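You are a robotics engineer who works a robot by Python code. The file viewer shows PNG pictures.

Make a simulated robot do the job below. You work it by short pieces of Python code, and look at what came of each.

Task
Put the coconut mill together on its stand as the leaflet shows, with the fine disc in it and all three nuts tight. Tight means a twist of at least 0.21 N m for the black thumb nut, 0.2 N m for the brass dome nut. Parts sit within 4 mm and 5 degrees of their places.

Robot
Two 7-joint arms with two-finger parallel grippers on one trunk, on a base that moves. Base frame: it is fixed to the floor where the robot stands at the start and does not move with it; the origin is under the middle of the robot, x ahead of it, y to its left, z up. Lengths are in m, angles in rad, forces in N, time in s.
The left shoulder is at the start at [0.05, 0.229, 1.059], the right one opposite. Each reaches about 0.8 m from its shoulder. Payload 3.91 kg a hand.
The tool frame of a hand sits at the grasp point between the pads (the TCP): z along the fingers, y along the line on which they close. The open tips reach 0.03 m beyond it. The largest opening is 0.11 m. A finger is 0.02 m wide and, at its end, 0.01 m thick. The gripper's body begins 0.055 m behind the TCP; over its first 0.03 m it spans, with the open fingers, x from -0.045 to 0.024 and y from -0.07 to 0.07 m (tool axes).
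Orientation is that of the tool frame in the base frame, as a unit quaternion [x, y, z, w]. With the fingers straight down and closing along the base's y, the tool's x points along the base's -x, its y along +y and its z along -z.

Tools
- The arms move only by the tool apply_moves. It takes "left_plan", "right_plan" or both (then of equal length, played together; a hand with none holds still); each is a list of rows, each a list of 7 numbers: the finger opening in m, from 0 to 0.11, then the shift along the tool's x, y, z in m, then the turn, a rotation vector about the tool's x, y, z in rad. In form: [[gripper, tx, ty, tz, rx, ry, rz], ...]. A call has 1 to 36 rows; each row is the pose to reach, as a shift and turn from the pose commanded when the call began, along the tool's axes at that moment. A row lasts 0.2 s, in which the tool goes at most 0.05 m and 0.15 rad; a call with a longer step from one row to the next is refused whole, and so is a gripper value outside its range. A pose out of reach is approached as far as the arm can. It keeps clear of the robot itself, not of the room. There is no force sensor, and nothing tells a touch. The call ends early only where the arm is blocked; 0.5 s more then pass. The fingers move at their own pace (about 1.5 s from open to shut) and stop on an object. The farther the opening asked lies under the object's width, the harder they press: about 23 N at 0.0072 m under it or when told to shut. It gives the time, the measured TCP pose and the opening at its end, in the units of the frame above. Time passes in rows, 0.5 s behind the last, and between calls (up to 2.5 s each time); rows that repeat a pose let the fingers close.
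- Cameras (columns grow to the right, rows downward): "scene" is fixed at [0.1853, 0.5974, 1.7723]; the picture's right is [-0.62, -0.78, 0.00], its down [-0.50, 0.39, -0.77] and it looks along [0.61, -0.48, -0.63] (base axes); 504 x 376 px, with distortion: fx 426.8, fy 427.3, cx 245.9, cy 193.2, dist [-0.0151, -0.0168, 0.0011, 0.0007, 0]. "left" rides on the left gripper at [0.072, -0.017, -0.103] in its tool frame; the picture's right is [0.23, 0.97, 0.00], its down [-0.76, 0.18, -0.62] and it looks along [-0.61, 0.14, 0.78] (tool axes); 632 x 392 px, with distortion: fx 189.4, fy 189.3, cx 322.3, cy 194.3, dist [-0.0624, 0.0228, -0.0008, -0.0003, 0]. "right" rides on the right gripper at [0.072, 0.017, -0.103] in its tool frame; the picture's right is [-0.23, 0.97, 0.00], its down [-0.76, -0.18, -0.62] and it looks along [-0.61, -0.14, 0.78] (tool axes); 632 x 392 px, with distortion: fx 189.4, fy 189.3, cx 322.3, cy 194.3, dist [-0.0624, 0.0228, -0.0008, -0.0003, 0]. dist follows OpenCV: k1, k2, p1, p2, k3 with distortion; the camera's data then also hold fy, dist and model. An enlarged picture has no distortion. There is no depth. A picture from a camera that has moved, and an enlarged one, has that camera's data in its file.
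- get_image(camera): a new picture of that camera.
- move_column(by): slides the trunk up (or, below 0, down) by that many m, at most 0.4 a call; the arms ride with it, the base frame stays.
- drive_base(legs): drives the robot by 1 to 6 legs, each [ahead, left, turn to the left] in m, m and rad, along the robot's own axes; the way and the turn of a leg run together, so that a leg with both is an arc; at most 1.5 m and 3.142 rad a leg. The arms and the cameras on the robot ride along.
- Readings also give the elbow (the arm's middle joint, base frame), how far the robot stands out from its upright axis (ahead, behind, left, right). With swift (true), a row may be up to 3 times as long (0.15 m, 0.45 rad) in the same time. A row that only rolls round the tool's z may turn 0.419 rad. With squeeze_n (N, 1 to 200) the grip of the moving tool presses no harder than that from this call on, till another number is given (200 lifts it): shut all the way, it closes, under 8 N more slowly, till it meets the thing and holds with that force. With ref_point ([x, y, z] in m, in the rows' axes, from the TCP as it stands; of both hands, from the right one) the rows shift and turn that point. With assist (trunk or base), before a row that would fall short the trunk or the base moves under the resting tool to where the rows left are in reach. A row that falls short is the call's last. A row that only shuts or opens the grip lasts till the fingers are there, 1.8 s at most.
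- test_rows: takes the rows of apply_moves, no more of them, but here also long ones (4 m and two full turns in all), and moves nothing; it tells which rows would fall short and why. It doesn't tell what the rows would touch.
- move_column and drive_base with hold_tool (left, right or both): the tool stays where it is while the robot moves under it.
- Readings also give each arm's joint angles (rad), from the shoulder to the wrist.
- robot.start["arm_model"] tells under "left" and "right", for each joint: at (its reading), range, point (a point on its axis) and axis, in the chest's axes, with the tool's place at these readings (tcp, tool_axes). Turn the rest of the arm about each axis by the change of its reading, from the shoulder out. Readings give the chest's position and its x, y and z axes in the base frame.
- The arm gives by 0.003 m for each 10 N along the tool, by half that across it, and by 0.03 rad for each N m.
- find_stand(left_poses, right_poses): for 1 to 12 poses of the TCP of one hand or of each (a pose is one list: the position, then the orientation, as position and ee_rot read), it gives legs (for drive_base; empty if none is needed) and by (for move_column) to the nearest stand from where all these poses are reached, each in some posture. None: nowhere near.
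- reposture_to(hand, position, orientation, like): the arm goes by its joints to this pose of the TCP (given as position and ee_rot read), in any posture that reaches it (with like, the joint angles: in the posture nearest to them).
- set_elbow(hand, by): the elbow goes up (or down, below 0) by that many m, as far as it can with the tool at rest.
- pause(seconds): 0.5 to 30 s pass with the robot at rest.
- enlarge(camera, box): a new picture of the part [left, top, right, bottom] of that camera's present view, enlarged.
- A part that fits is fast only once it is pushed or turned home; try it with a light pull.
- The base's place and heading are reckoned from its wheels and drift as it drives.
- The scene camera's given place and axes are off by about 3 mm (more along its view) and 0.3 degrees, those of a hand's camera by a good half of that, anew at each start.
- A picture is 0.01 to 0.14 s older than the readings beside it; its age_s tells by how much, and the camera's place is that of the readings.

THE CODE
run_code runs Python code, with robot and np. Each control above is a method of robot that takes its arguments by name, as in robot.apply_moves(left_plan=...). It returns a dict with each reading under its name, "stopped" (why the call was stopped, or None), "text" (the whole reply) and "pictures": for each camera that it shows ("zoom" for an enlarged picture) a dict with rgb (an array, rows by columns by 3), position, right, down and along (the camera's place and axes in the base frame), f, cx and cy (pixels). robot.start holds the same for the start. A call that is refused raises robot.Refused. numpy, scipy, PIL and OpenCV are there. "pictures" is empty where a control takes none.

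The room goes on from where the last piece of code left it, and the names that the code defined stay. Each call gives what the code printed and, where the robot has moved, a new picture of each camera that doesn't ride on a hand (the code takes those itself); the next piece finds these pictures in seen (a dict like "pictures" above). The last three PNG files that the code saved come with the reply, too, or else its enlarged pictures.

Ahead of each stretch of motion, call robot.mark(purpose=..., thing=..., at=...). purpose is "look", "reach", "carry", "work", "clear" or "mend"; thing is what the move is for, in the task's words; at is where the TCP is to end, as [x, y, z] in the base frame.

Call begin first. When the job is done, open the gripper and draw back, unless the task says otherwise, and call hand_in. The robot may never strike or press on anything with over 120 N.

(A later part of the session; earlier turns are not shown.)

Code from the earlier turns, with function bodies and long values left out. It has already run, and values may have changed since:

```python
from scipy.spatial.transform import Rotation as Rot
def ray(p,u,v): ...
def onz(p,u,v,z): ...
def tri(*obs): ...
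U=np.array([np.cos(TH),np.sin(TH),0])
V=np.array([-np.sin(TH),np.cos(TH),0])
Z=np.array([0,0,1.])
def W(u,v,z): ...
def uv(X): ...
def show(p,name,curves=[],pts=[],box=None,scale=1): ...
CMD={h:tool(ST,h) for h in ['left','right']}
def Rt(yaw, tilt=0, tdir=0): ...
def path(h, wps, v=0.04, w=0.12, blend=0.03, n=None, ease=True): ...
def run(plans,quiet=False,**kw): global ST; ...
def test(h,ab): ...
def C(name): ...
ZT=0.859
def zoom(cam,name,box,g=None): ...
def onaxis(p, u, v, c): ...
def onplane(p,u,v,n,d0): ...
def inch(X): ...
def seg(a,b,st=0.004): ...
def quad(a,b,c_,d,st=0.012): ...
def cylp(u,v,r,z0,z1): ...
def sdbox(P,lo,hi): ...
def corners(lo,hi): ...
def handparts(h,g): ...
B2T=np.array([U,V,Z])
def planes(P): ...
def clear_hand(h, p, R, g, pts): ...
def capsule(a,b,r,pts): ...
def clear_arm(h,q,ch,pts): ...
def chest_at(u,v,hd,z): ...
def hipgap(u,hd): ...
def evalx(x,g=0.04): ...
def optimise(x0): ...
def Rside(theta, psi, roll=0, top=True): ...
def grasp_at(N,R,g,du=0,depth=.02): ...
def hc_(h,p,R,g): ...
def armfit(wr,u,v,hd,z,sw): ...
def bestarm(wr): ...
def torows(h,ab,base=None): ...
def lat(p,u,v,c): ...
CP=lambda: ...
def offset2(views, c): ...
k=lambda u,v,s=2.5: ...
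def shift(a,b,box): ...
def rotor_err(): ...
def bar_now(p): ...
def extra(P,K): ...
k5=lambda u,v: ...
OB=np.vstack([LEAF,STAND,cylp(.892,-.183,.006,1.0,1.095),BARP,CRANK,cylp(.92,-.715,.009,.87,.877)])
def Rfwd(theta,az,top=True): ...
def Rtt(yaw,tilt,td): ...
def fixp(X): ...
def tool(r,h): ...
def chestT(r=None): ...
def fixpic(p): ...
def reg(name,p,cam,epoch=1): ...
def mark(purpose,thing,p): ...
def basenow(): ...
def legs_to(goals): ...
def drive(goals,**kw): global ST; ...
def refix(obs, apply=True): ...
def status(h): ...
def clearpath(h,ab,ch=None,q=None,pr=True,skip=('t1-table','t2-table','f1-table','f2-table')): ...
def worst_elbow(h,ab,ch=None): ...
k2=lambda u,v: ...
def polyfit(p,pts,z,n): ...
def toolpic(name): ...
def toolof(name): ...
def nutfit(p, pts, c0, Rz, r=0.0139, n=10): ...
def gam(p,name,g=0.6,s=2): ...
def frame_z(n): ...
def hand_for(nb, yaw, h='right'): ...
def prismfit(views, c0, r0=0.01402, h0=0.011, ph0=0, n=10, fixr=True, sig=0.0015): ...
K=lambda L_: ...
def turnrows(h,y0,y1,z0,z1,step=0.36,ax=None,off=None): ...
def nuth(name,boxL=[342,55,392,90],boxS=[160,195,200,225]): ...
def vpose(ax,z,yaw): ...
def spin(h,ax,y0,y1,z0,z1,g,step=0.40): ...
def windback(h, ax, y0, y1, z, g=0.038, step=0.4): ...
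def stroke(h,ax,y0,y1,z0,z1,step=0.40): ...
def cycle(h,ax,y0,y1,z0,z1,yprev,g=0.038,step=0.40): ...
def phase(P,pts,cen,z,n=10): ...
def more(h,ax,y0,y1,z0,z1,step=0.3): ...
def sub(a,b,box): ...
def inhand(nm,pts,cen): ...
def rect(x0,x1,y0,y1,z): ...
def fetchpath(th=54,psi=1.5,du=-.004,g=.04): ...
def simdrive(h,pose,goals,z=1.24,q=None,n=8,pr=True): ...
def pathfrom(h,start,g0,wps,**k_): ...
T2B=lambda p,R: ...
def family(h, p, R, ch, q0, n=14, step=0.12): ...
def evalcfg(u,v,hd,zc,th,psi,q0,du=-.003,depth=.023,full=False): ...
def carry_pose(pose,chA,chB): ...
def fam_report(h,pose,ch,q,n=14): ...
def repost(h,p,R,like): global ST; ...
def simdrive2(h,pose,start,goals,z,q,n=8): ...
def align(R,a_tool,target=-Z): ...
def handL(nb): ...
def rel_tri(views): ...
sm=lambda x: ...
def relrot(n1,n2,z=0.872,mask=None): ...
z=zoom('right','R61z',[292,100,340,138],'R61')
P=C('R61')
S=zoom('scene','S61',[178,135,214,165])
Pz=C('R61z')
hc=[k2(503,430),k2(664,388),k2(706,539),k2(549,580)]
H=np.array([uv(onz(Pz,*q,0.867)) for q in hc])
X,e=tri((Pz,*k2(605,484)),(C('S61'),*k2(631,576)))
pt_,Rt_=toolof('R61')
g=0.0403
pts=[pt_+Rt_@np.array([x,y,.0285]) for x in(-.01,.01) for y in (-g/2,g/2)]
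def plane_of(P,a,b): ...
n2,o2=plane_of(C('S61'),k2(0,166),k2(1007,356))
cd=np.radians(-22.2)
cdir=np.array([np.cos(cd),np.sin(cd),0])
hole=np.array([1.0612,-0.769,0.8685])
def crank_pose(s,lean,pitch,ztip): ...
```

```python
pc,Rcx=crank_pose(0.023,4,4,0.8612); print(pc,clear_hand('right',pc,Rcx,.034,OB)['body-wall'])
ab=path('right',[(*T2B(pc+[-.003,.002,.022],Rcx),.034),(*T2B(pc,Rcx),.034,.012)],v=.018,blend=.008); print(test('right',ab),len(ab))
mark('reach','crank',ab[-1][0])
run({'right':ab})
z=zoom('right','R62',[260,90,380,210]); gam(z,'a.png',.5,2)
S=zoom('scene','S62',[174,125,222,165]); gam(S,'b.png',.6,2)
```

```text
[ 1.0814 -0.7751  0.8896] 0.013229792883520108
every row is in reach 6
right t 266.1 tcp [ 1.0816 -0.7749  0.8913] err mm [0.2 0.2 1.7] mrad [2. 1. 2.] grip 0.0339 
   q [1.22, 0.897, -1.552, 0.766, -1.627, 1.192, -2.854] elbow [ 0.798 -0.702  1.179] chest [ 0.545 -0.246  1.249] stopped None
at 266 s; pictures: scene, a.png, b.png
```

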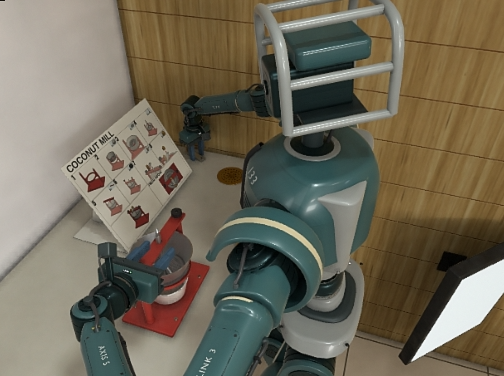

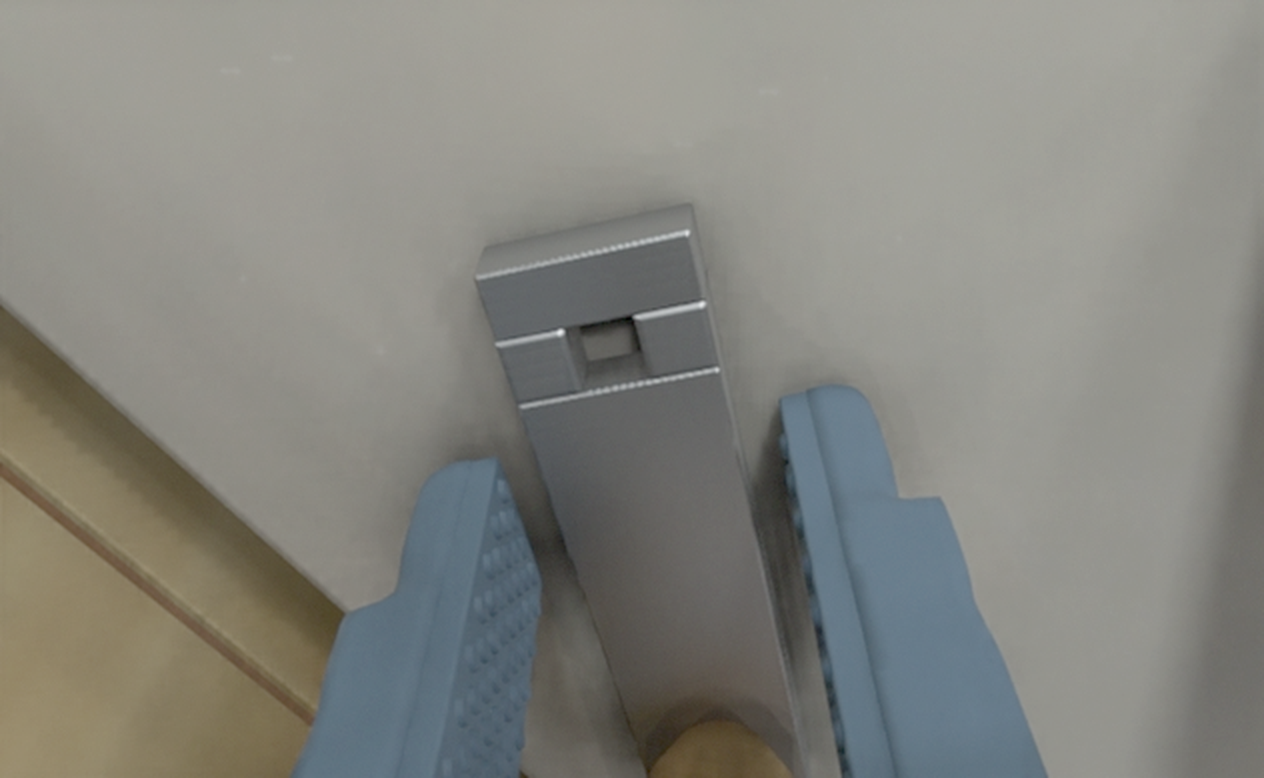

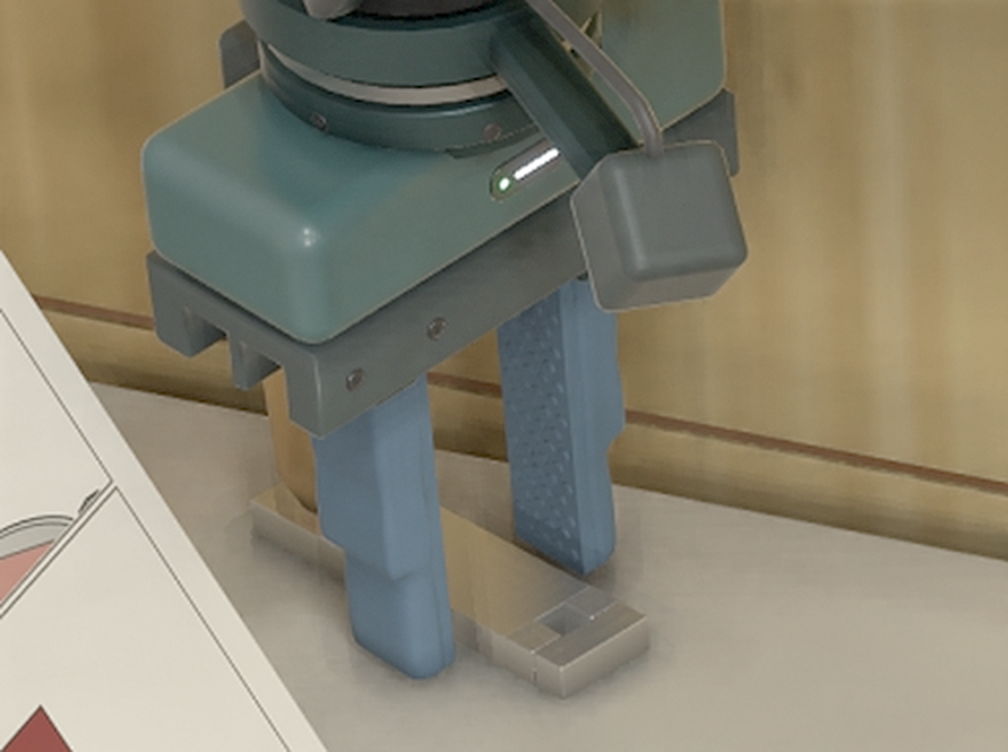

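```python
a,e1=tri((C('S62'),*k2(586,574)),(C('R62'),*k2(496,460))); b,e2=tri((C('S62'),*k2(563,623)),(C('R62'),*k2(610,354))); c2,e3=tri((C('S62'),*k2(649,617)),(C('R62'),*k2(477,278)))
print('tip',uv(a),e1,'hole',uv(b),e2,'corner',uv(c2),e3)
pt_,Rt_=toolof('R62'); print('tip in tool',Rt_.T@(a-pt_),'hole in tool',Rt_.T@(b-pt_))
```

```text
tip [ 1.0659 -0.7905  0.8654] [0.0001 0.0001] hole [ 1.0611 -0.7692  0.8684] [0. 0.] corner [ 1.0456 -0.7755  0.8693] [0.0003 0.0003]
tip in tool [ 0.0099 -0.0175  0.0284] hole in tool [0.0221 0.0001 0.0234]
at 266 s; pictures: none, as the robot has not moved
```

```python
p,R=CMD['right']; p=p-Z*0.0017
run({'right':[(p,R,.030),(p,R,0.0),(p,R,0.0)]})
z=zoom('right','R63',[260,90,380,210]); gam(z,'a.png',.5,2)
S=zoom('scene','S63',[174,125,222,165]); gam(S,'b.png',.6,2)
```

```text
right t 267.0 tcp [ 1.0848 -0.7712  0.8917] err mm [3.4 3.9 3.8] mrad [13. -3.  2.] grip 0.0235 
   q [1.218, 0.892, -1.546, 0.763, -1.618, 1.19, -2.857] elbow [ 0.798 -0.702  1.181] chest [ 0.545 -0.247  1.25 ] stopped None
at 267 s; pictures: scene, a.png, b.png
```

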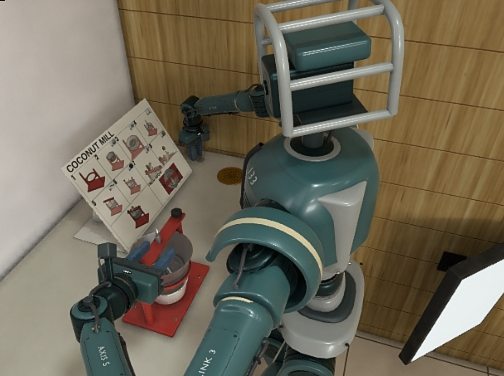

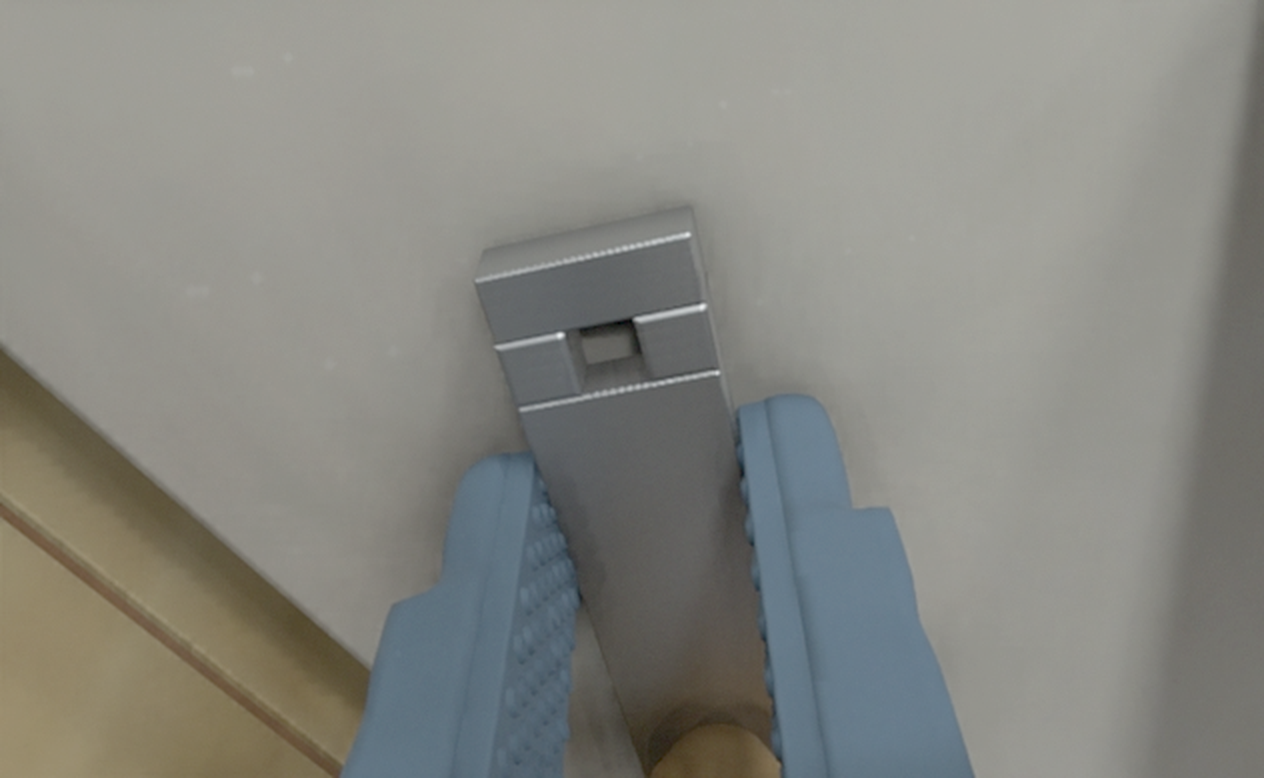

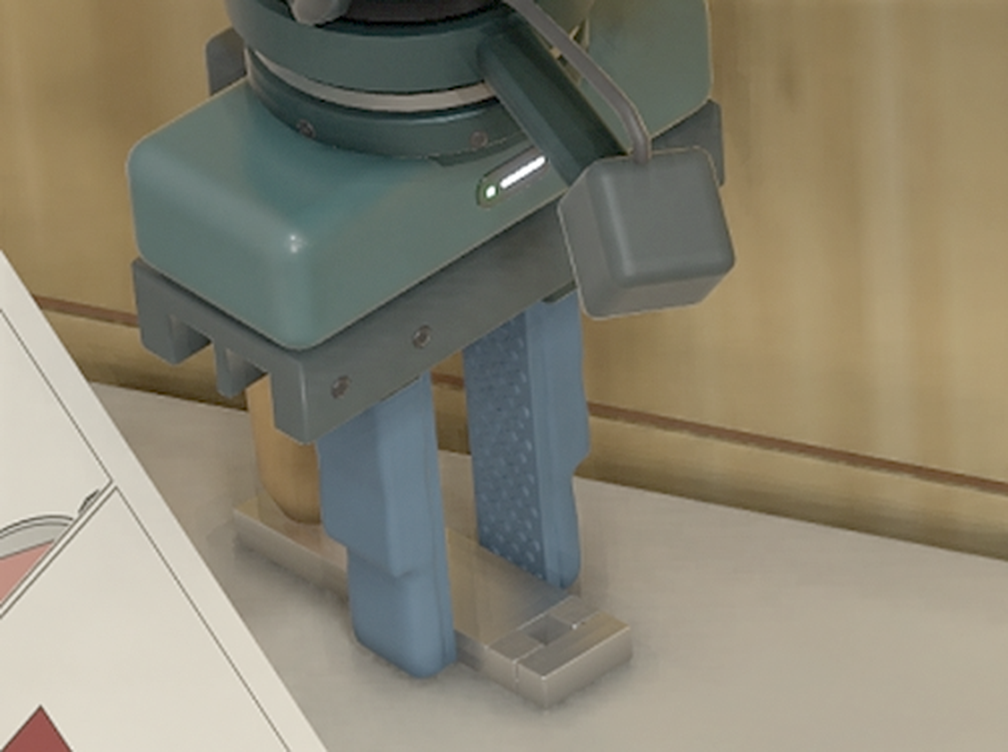

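```python
p,R=CMD['right']
ab=path('right',[(p+W(0.001,0.003,0.012),R,0.0,.008),(p+W(-0.018,0.016,0.055),R,0.0)],v=.02,blend=.006); print(len(ab))
mark('carry','crank',W(0.869,-0.183,1.107))
run({'right':ab})
z=zoom('right','R64',[260,90,380,210]); gam(z,'a.png',.5,2)
S=zoom('scene','S64',[174,120,222,160]); gam(S,'b.png',.6,2)
L=zoom('left','L64',[235,45,285,90]); gam(L,'c.png',.5,2)
```

```text
6
right t 268.7 tcp [ 1.0621 -0.7599  0.9429] err mm [-1.3 -0.8  0. ] mrad [2. 1. 0.] grip 0.0235 
   q [1.306, 1.054, -1.553, 1.077, -1.677, 1.292, -2.698] elbow [ 0.766 -0.735  1.205] chest [ 0.543 -0.247  1.25 ] stopped None
at 269 s; pictures: scene, a.png, b.png, c.png
```

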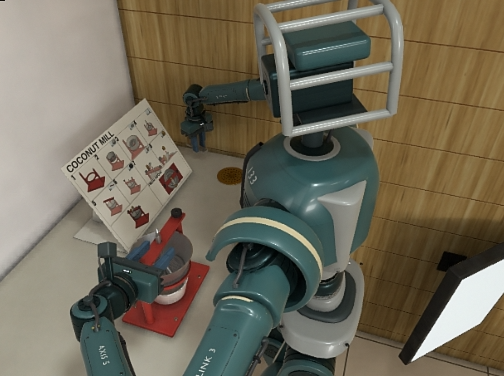

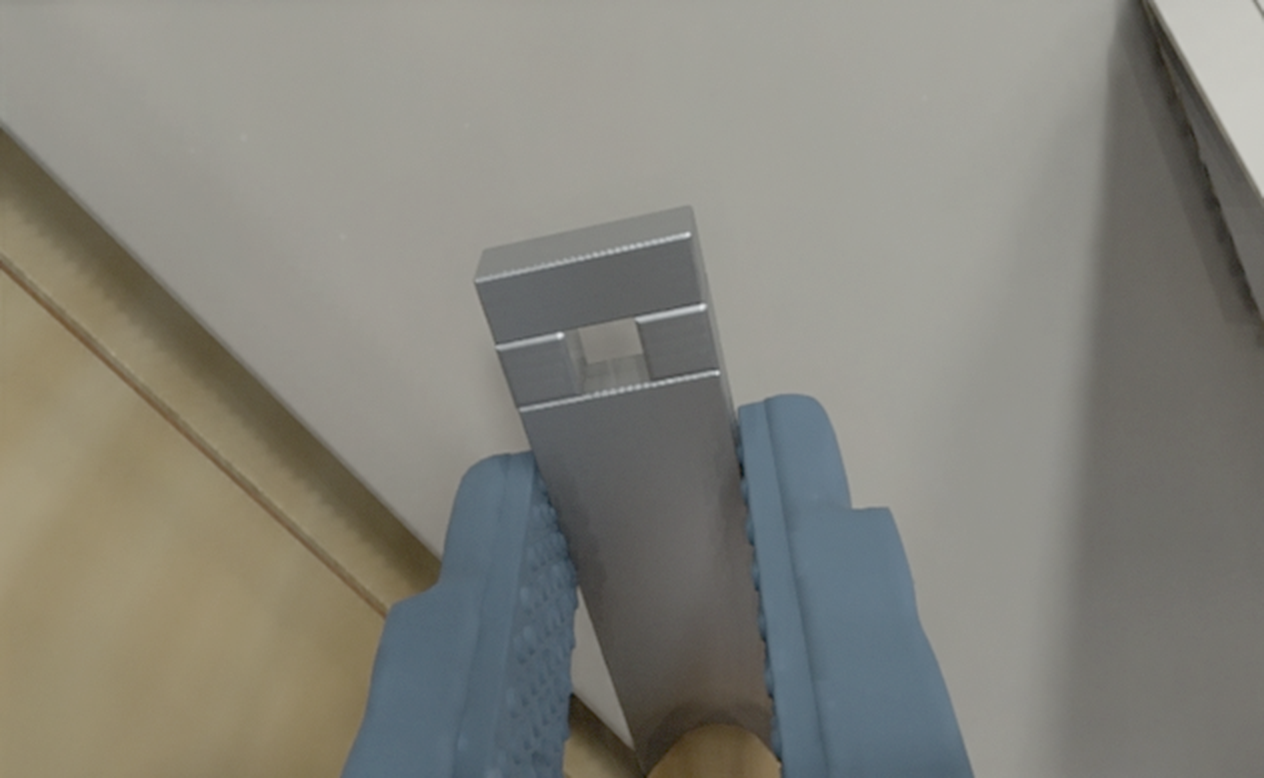

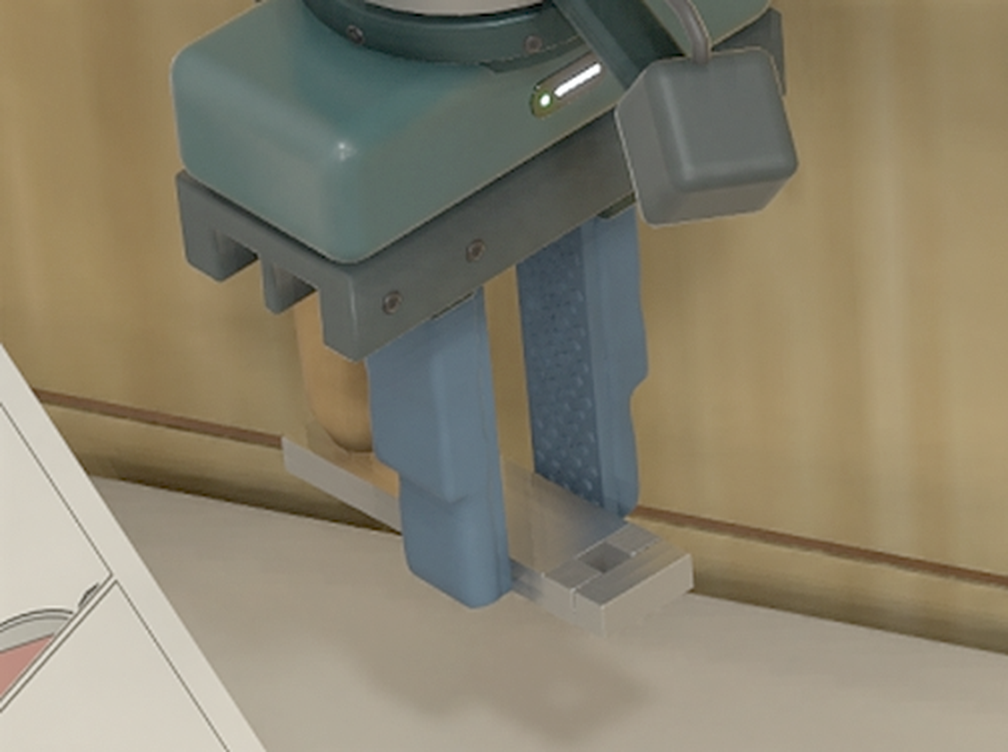

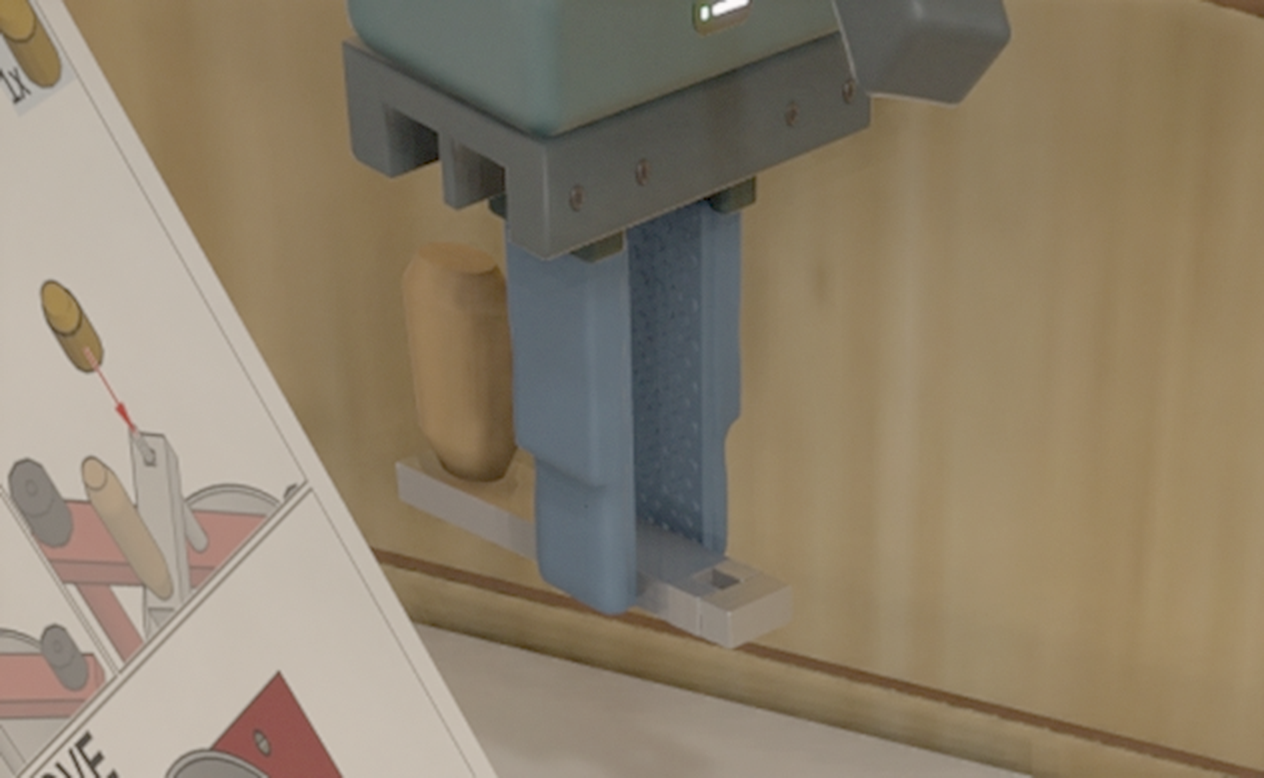

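```python
pt_,Rt_=toolof('R63'); print(uv(Rot.from_matrix(Rt_@CMD['right'][1].T).as_rotvec()))
b,e2=tri((C('S63'),*k2(547,628)),(C('R63'),*k2(611,357))); print(uv(b),e2,Rt_.T@(b-pt_))
pt4,Rt4=toolof('R64'); b4,e4=tri((C('S64'),*k2(604,557)),(C('R64'),*k2(611,357)),(C('L64'),*k2(720,578))); print(uv(b4),e4,Rt4.T@(b4-pt4))
# direction from the hand picture itself
up=Rt_.T@Z; t=toolpic('R64'); HOLE=onplane(t,*k2(611,357),up,up@np.array([0.022,0,0.0233]))
f=lambda q:onplane(t,*k2(*q),up,up@HOLE)
d1=f((634,757))-f((476,282)); d2=f((733,412))-f((691,235)); ex=(f((691,235))-f((476,282)))
cdt=d1/np.linalg.norm(d1); print(HOLE,cdt,d2/np.linalg.norm(d2),np.cross(up,ex)/np.linalg.norm(ex),np.linalg.norm(ex),Rt_.T@(B2T.T@cdir))
# knob axis seen by the left camera as a check of the tilt
L=zoom('left','L64s',[258,125,290,165],'L64'); gam(L,'c.png',.6,2)
S=zoom('scene','S64s',[146,222,172,248]); gam(S,'b.png',.6,2)
```

```text
[0.0141 0.0005 0.0043]
[ 1.0613 -0.7626  0.8715] [0. 0.] [0.023  0.0006 0.0203]
[ 1.0432 -0.7549  0.9175] [0.0012 0.0005 0.0008] [ 0.0214 -0.0005  0.0243]
[0.0217 0.0002 0.0233] [-0.9979 -0.0101  0.0646] [-0.9978  0.0234  0.0627] [ 0.998  -0.0066 -0.0637] 0.023397966241904315 [-0.9979 -0.0047  0.0643]
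at 269 s; pictures: c.png, b.png
```

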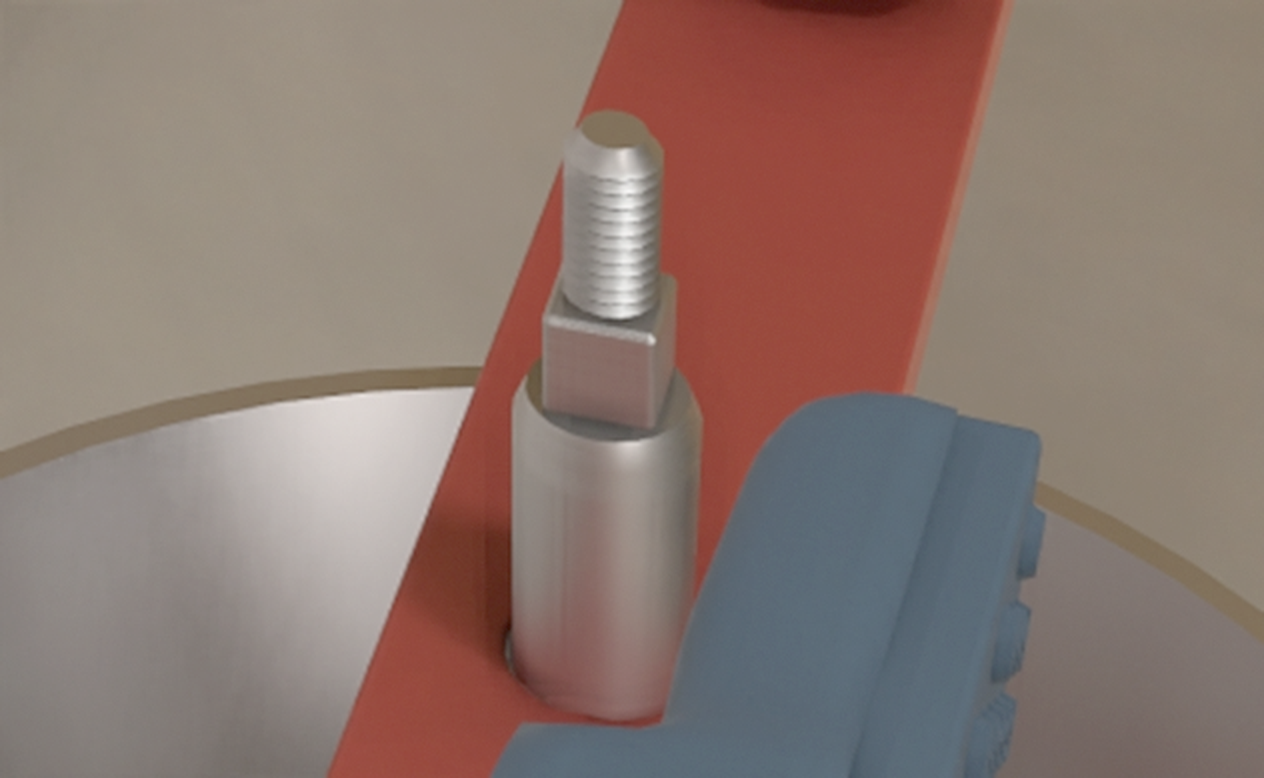

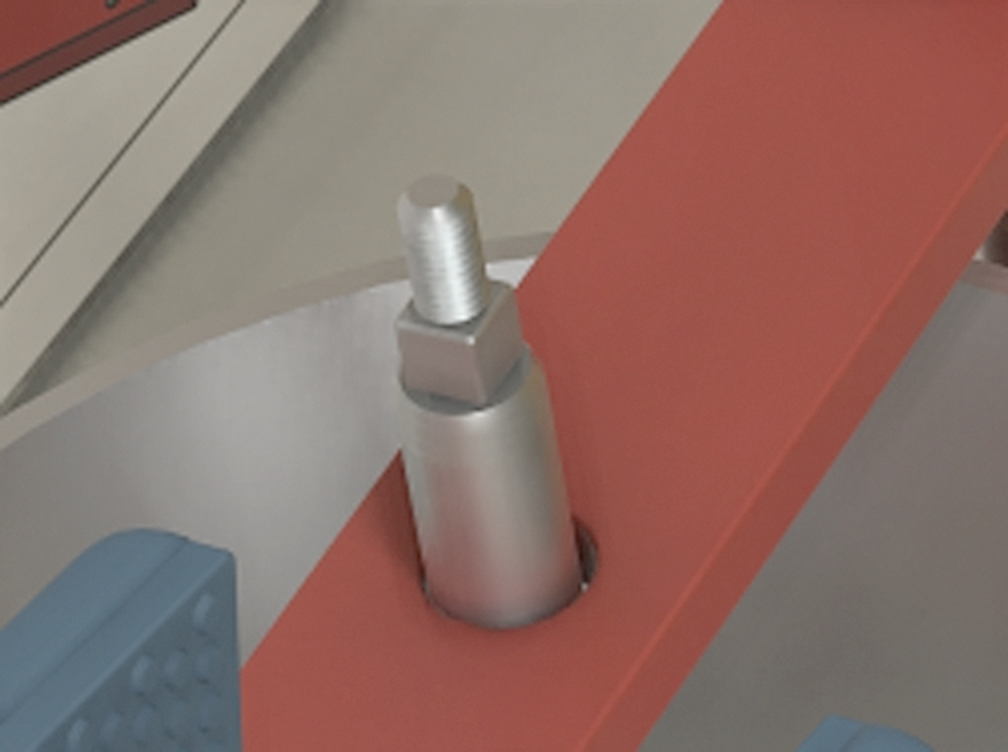

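```python
Ls,Ss=C('L64s'),C('S64s')
TIP,e=tri((Ls,*k2(614,130)),(Ss,*k2(435,190))); print('tip',uv(TIP),e, onaxis(Ss,*k2(435,190),(0.8918,-0.182)),onaxis(Ls,*k2(614,130),(0.8918,-0.182)))
for nm,a,b in [('topL',(545,317),(397,322)),('topR',(655,338),(476,339)),('topB',(677,280),(516,289)),('botR',(655,429),(486,405))]:
    print(nm,uv(tri((Ls,*k2(*a)),(Ss,*k2(*b)))[0]))
for P,a,b,c3 in [(Ls,(545,317),(655,338),(677,280)),(Ss,(397,322),(476,339),(516,289))]:
    A,B_,C_=[uv(onz(P,*k2(*q),1.0815)) for q in (a,b,c3)]; print(np.degrees(np.arctan2(*(A-B_)[1::-1])),np.linalg.norm(A-B_),np.degrees(np.arctan2(*(C_-B_)[1::-1])),np.linalg.norm(C_-B_))
cdt=np.array([-0.9979,0.003,0.064]); cdt-=up*(up@cdt); cdt/=np.linalg.norm(cdt); CF=np.array([cdt,np.cross(up,cdt),up]).T
def hand_crank(holetop,ang):
    d=np.cos(np.radians(ang))*U+np.sin(np.radians(ang))*V; R=np.array([d,np.cross(Z,d),Z]).T@CF.T; return holetop-R@HOLE,R
TIP=W(0.8918,-0.182,1.0942)
ph,Rh=hand_crank(TIP+Z*(0.008+0.008),180); print(uv(ph),uv(Rh[:,2]))
mid=lambda ang:hand_crank(TIP,ang)[1]
ab=path('right',[(W(1.04,-0.68,1.05),mid(-50),0.0),(W(1.0,-0.46,1.16),mid(-115),0.0),(ph+W(0.01,-0.03,0.02),mid(-175),0.0),(ph,Rh,0.0,.015)],v=.04,w=.14,blend=.04)
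print(len(ab),test('right',ab)); o=clearpath('right',ab); print(min(w_[1] for w_ in worst_elbow('right',ab)))
print([uv(p+R@(HOLE+cdt*.083)).round(2).tolist() for p,R,g in ab[::2]])
```

```text
tip [ 0.8929 -0.1851  1.0912] [0.0011 0.0011] (np.float64(1.0955431471724106), array(-0.0007)) (np.float64(1.0923716538303903), array(-0.0001))
topL [ 0.8961 -0.1814  1.0792]
topR [ 0.8892 -0.1816  1.0793]
topB [ 0.8891 -0.1878  1.0792]
botR [ 0.8888 -0.1807  1.0729]
2.082461414306799 0.006707694282011642 -90.90710015252084 0.006197111437733378
3.2328130599457747 0.0067898158416281685 -92.56468925333495 0.006030393920198239
[ 0.8716 -0.1832  1.1348] [-0.0639  0.057  -0.9963]
24 every row is in reach
body-wall 35; body 44; elbow 51; elbow 50; elbow 51; elbow 54; elbow 59; elbow 65; elbow 73; elbow 82; elbow 92; body 100; body 100; body 100; t2 126; t2 100; t2 78; t2 63; t1 60; t2 41; t2 26; t2 18; t2 13; t1 11 
  q [ 1.73  0.13 -1.49  1.81 -1.33  1.57  1.7 ] el [ 0.902 -0.493  1.302]
-0.745
[[1.12, -0.78, 0.93], [1.1, -0.75, 0.98], [1.07, -0.72, 1.03], [1.05, -0.67, 1.06], [1.02, -0.62, 1.08], [1.0, -0.57, 1.11], [0.97, -0.51, 1.13], [0.92, -0.44, 1.13], [0.88, -0.36, 1.13], [0.84, -0.28, 1.13], [0.82, -0.21, 1.13], [0.81, -0.19, 1.11]]
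at 269 s; pictures: scene
```

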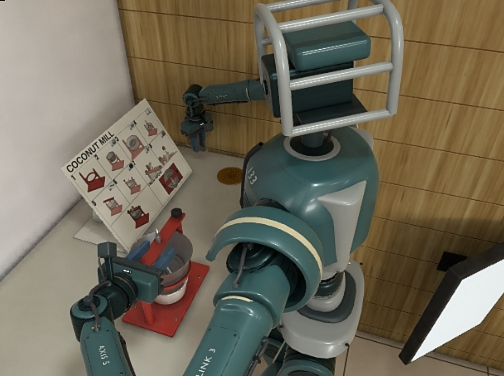

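```python
mark('carry','crank',hand_crank(TIP-Z*0.011,180)[0])
run({'right':ab})
z=zoom('right','R65',[280,100,350,170]); gam(z,'a.png',.6,2)
S=zoom('scene','S65',[140,212,180,246]); gam(S,'b.png',.6,2)
L=zoom('left','L65',[252,105,312,160]); gam(L,'c.png',.6,2)
```

```text
right t 273.9 tcp [ 0.8719 -0.183   1.1359] err mm [0.2 0.1 1.1] mrad [-2.  1. -2.] grip 0.0235 
   q [1.831, 0.133, -1.581, 1.806, -1.257, 1.475, 1.681] elbow [ 0.898 -0.491  1.33 ] chest [ 0.546 -0.247  1.251] stopped None
at 274 s; pictures: scene, a.png, b.png, c.png
```

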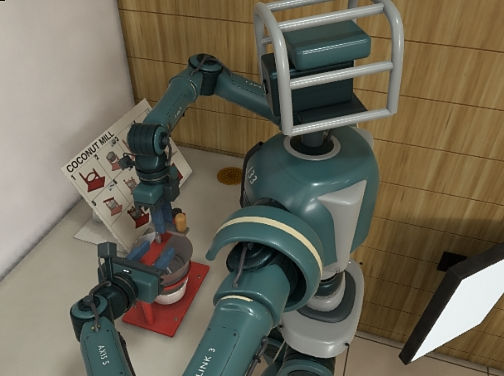

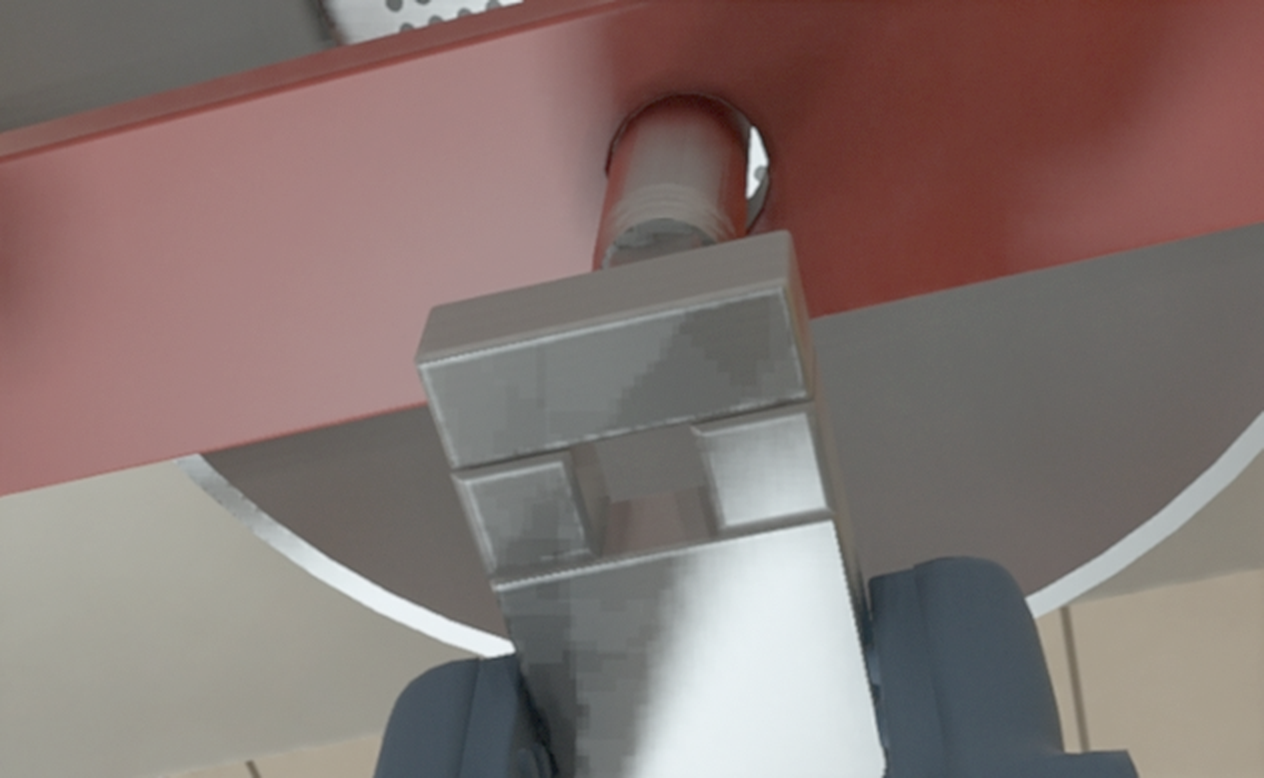

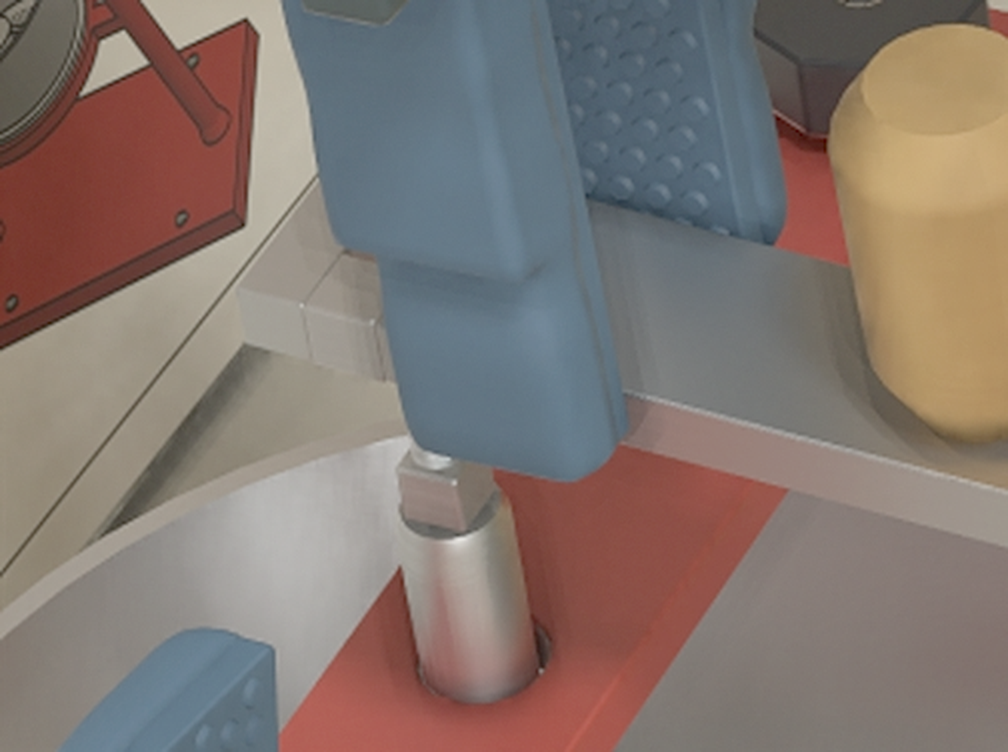

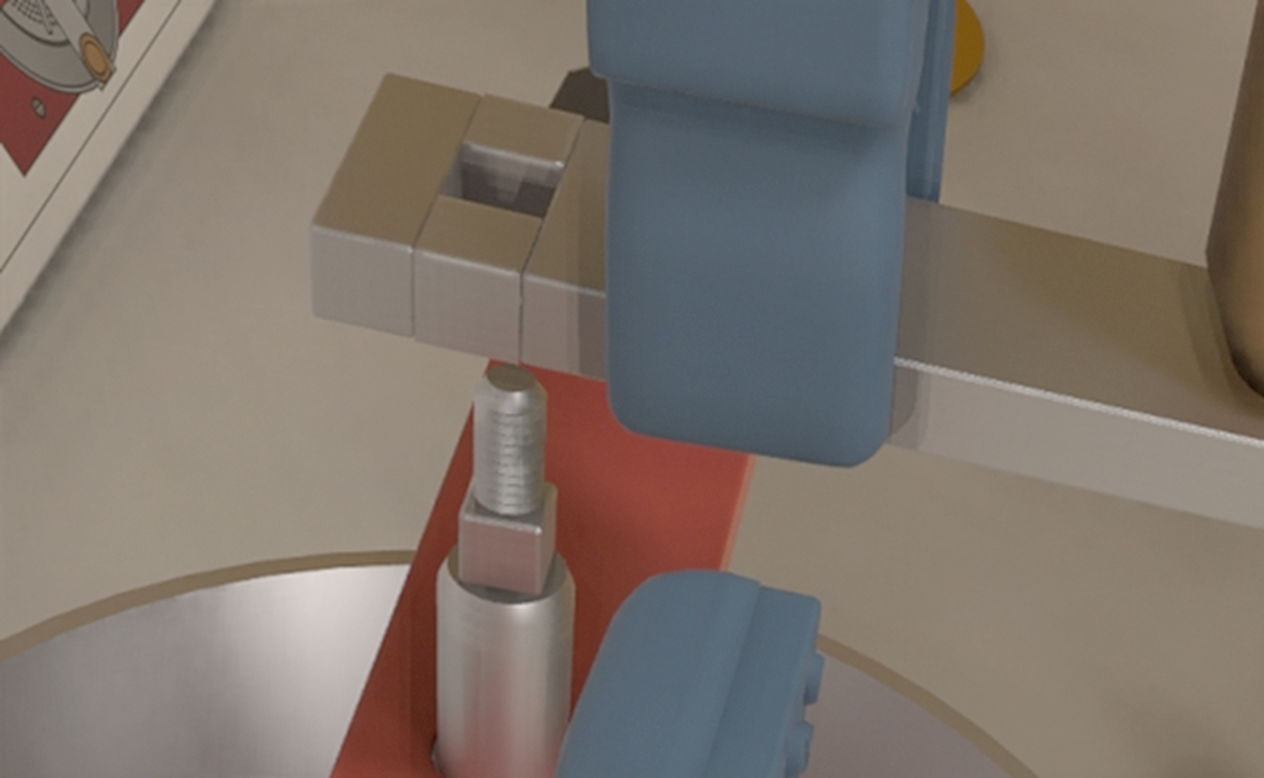

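```python
cC=uv(TIP); L,Rr,S=C('L65'),C('R65'),C('S65')
print(offset2([(L,k2(511,377),k2(503,180)),(Rr,k2(669,250),k2(643,492))],cC))
print(onaxis(L,*k2(511,377),cC),onaxis(L,*k2(503,180),cC),onaxis(Rr,*k2(669,250),cC),onaxis(Rr,*k2(677,165),cC),onaxis(Rr,*k2(643,492),cC))
# corners of the plate's end and near edge
c1,e=tri((S,*k2(238,290)),(L,*k2(313,227)),(Rr,*k2(417,361))); c2,e2=tri((L,*k2(388,74)),(Rr,*k2(786,289))); c1b,_=tri((L,*k2(313,227)),(Rr,*k2(417,361))); print(uv(c1),e,uv(c1b),uv(c2),e2)
nL,oL=plane_of(L,k2(313,227),k2(1262,440)); nS,oS=plane_of(S,k2(238,290),k2(1006,487)); print('edge dir',uv(np.cross(nL,nS)/np.linalg.norm(np.cross(nL,nS))))
for P,a,b in [(L,(313,227),(1262,440)),(S,(238,290),(1006,487))]:
    A=onplane(P,*k2(*a),V,uv(c1)[1]);B_=onplane(P,*k2(*b),V,uv(c1)[1]); d=uv(B_-A); print(d,np.degrees(np.arctan2(d[2],-d[0])))
print('end edge vs bar edge in right cam',[np.degrees(np.arctan2(*uv(onz(Rr,*k2(*b),z_)-onz(Rr,*k2(*a),z_))[1::-1])) for a,b,z_ in [((417,361),(786,289),1.111),((0,496),(1262,224),1.053),((417,361),(513,650),1.111)]])
```

```text
misses mm [0.95 0.37] resid [ 0. -0.]
[ 0.0011 -0.0008]
(np.float64(1.0925990417568627), array(-0.0002)) (np.float64(1.110359646668006), array(0.0008)) (np.float64(1.0722532475888433), array(-0.0008)) (np.float64(1.0542630787709608), array(-0.0011)) (np.float64(1.1114073676826899), array(-0.0005))
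[ 0.9039 -0.1703  1.1114] [0.0012 0.0012 0.0003] [ 0.9037 -0.1697  1.1106] [ 0.9035 -0.1931  1.1108] [0.0007 0.0007]
edge dir [ 1.     0.003 -0.001]
[-0.0735  0.      0.0002] 0.170283516422932
[-0.085  -0.      0.0004] 0.25377823760259843
end edge vs bar edge in right cam [np.float64(-91.21164082476542), np.float64(-89.8722254058481), np.float64(179.15617432102079)]
at 274 s; pictures: none, as the robot has not moved
```

```python
p0,R0=CMD['right']; hp=p0+R0@HOLE; R1=Rot.from_rotvec(Z*np.radians(1.5)).as_matrix()@R0; p1=hp+W(-0.0011,0.0008,0)-R1@HOLE
ab=[(p1-Z*dz,R1,0.0) for dz in (0.002,0.006,0.011,0.016,0.0195,0.0205)]
run({'right':ab})
z=zoom('right','R66',[280,100,350,170]); gam(z,'a.png',.6,2)
L=zoom('left','L66',[252,115,312,170]); gam(L,'c.png',.6,2)
```

```text
right t 275.5 tcp [ 0.8691 -0.1845  1.115 ] err mm [-1.5 -1.6  0.7] mrad [-6. -0. -3.] grip 0.0235 
   q [1.82, 0.131, -1.625, 1.822, -1.276, 1.431, 1.658] elbow [ 0.899 -0.493  1.32 ] chest [ 0.545 -0.246  1.246] stopped None
at 275 s; pictures: scene, a.png, c.png
```

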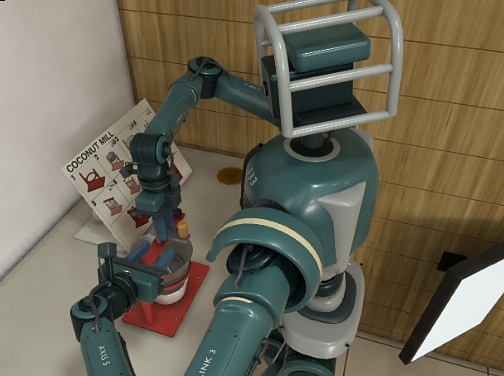

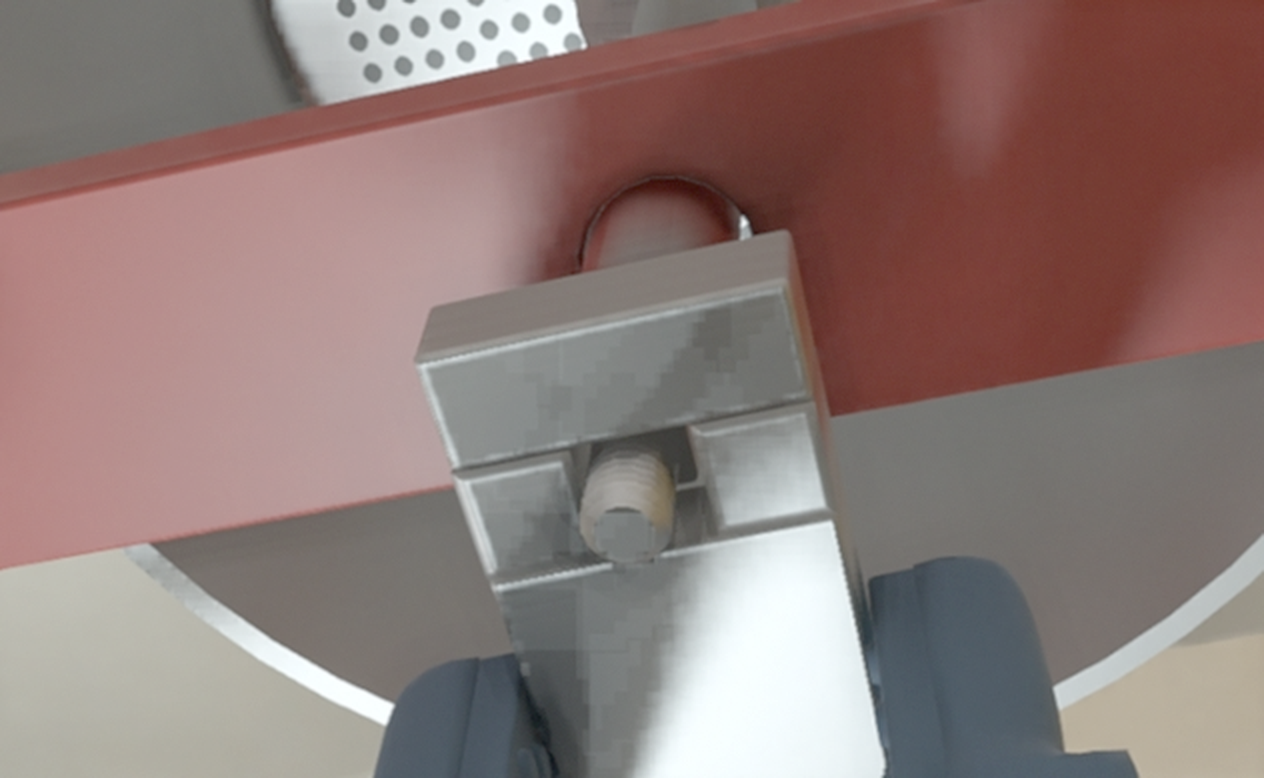

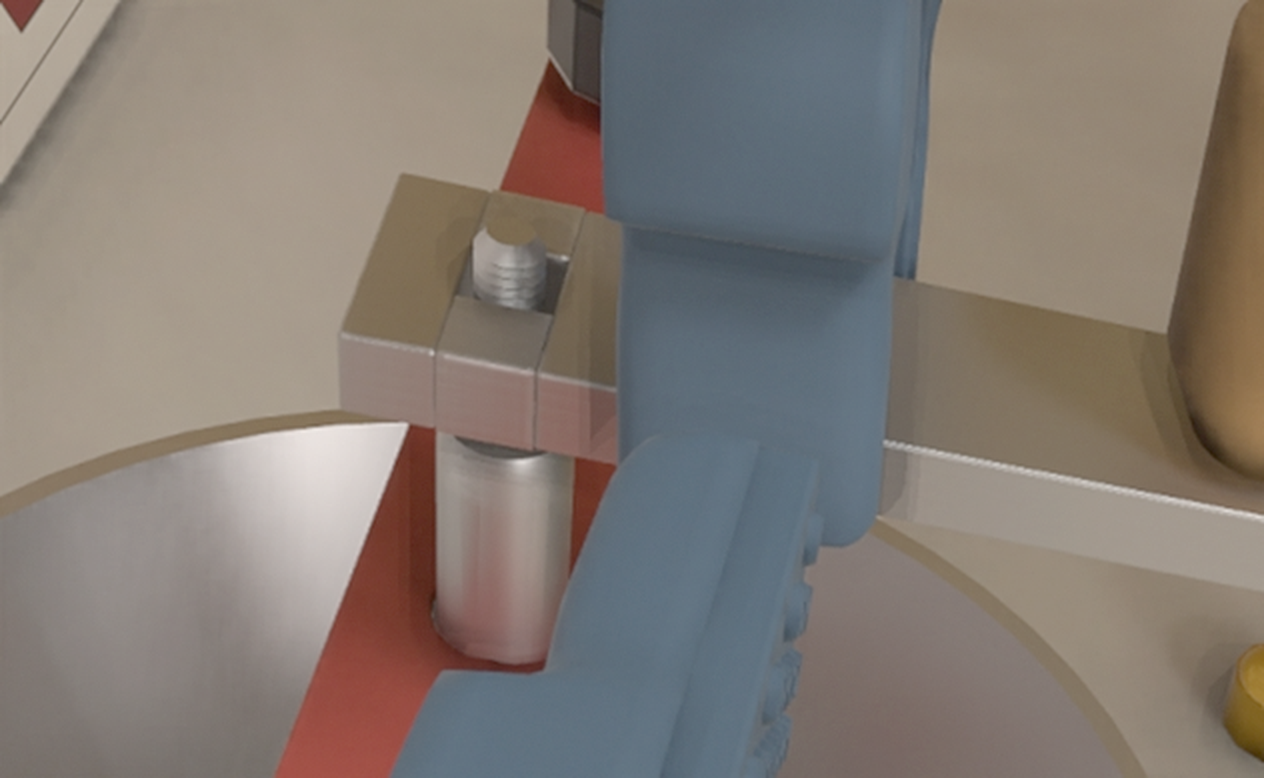

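```python
print(onaxis(C('L66'),*k2(511,233),cC),onaxis(C('L66'),*k2(514,277),cC))
p0,R0=CMD['right']; p1=p0+W(0.0002,0.0009,0)
ab=[(p1-Z*dz,R0,0.0) for dz in (0.0003,0.0025,0.005,0.0075,0.009)]
mark('work','crank',ab[-1][0])
run({'right':ab})
z=zoom('right','R67',[280,100,350,170]); gam(z,'a.png',.6,2)
L=zoom('left','L67',[252,115,312,170]); gam(L,'c.png',.6,2)
S=zoom('scene','S67',[140,218,180,252]); gam(S,'b.png',.6,2)
```

```text
(np.float64(1.0928868934444242), array(-0.0002)) (np.float64(1.0886296064182952), array(-0.0005))
right t 276.6 tcp [ 0.8702 -0.1829  1.107 ] err mm [-0.6 -0.9  1.7] mrad [-3. -3. -2.] grip 0.0235 
   q [1.808, 0.126, -1.637, 1.822, -1.293, 1.419, 1.662] elbow [ 0.9   -0.494  1.32 ] chest [ 0.545 -0.246  1.246] stopped None
at 277 s; pictures: scene, a.png, c.png, b.png
```

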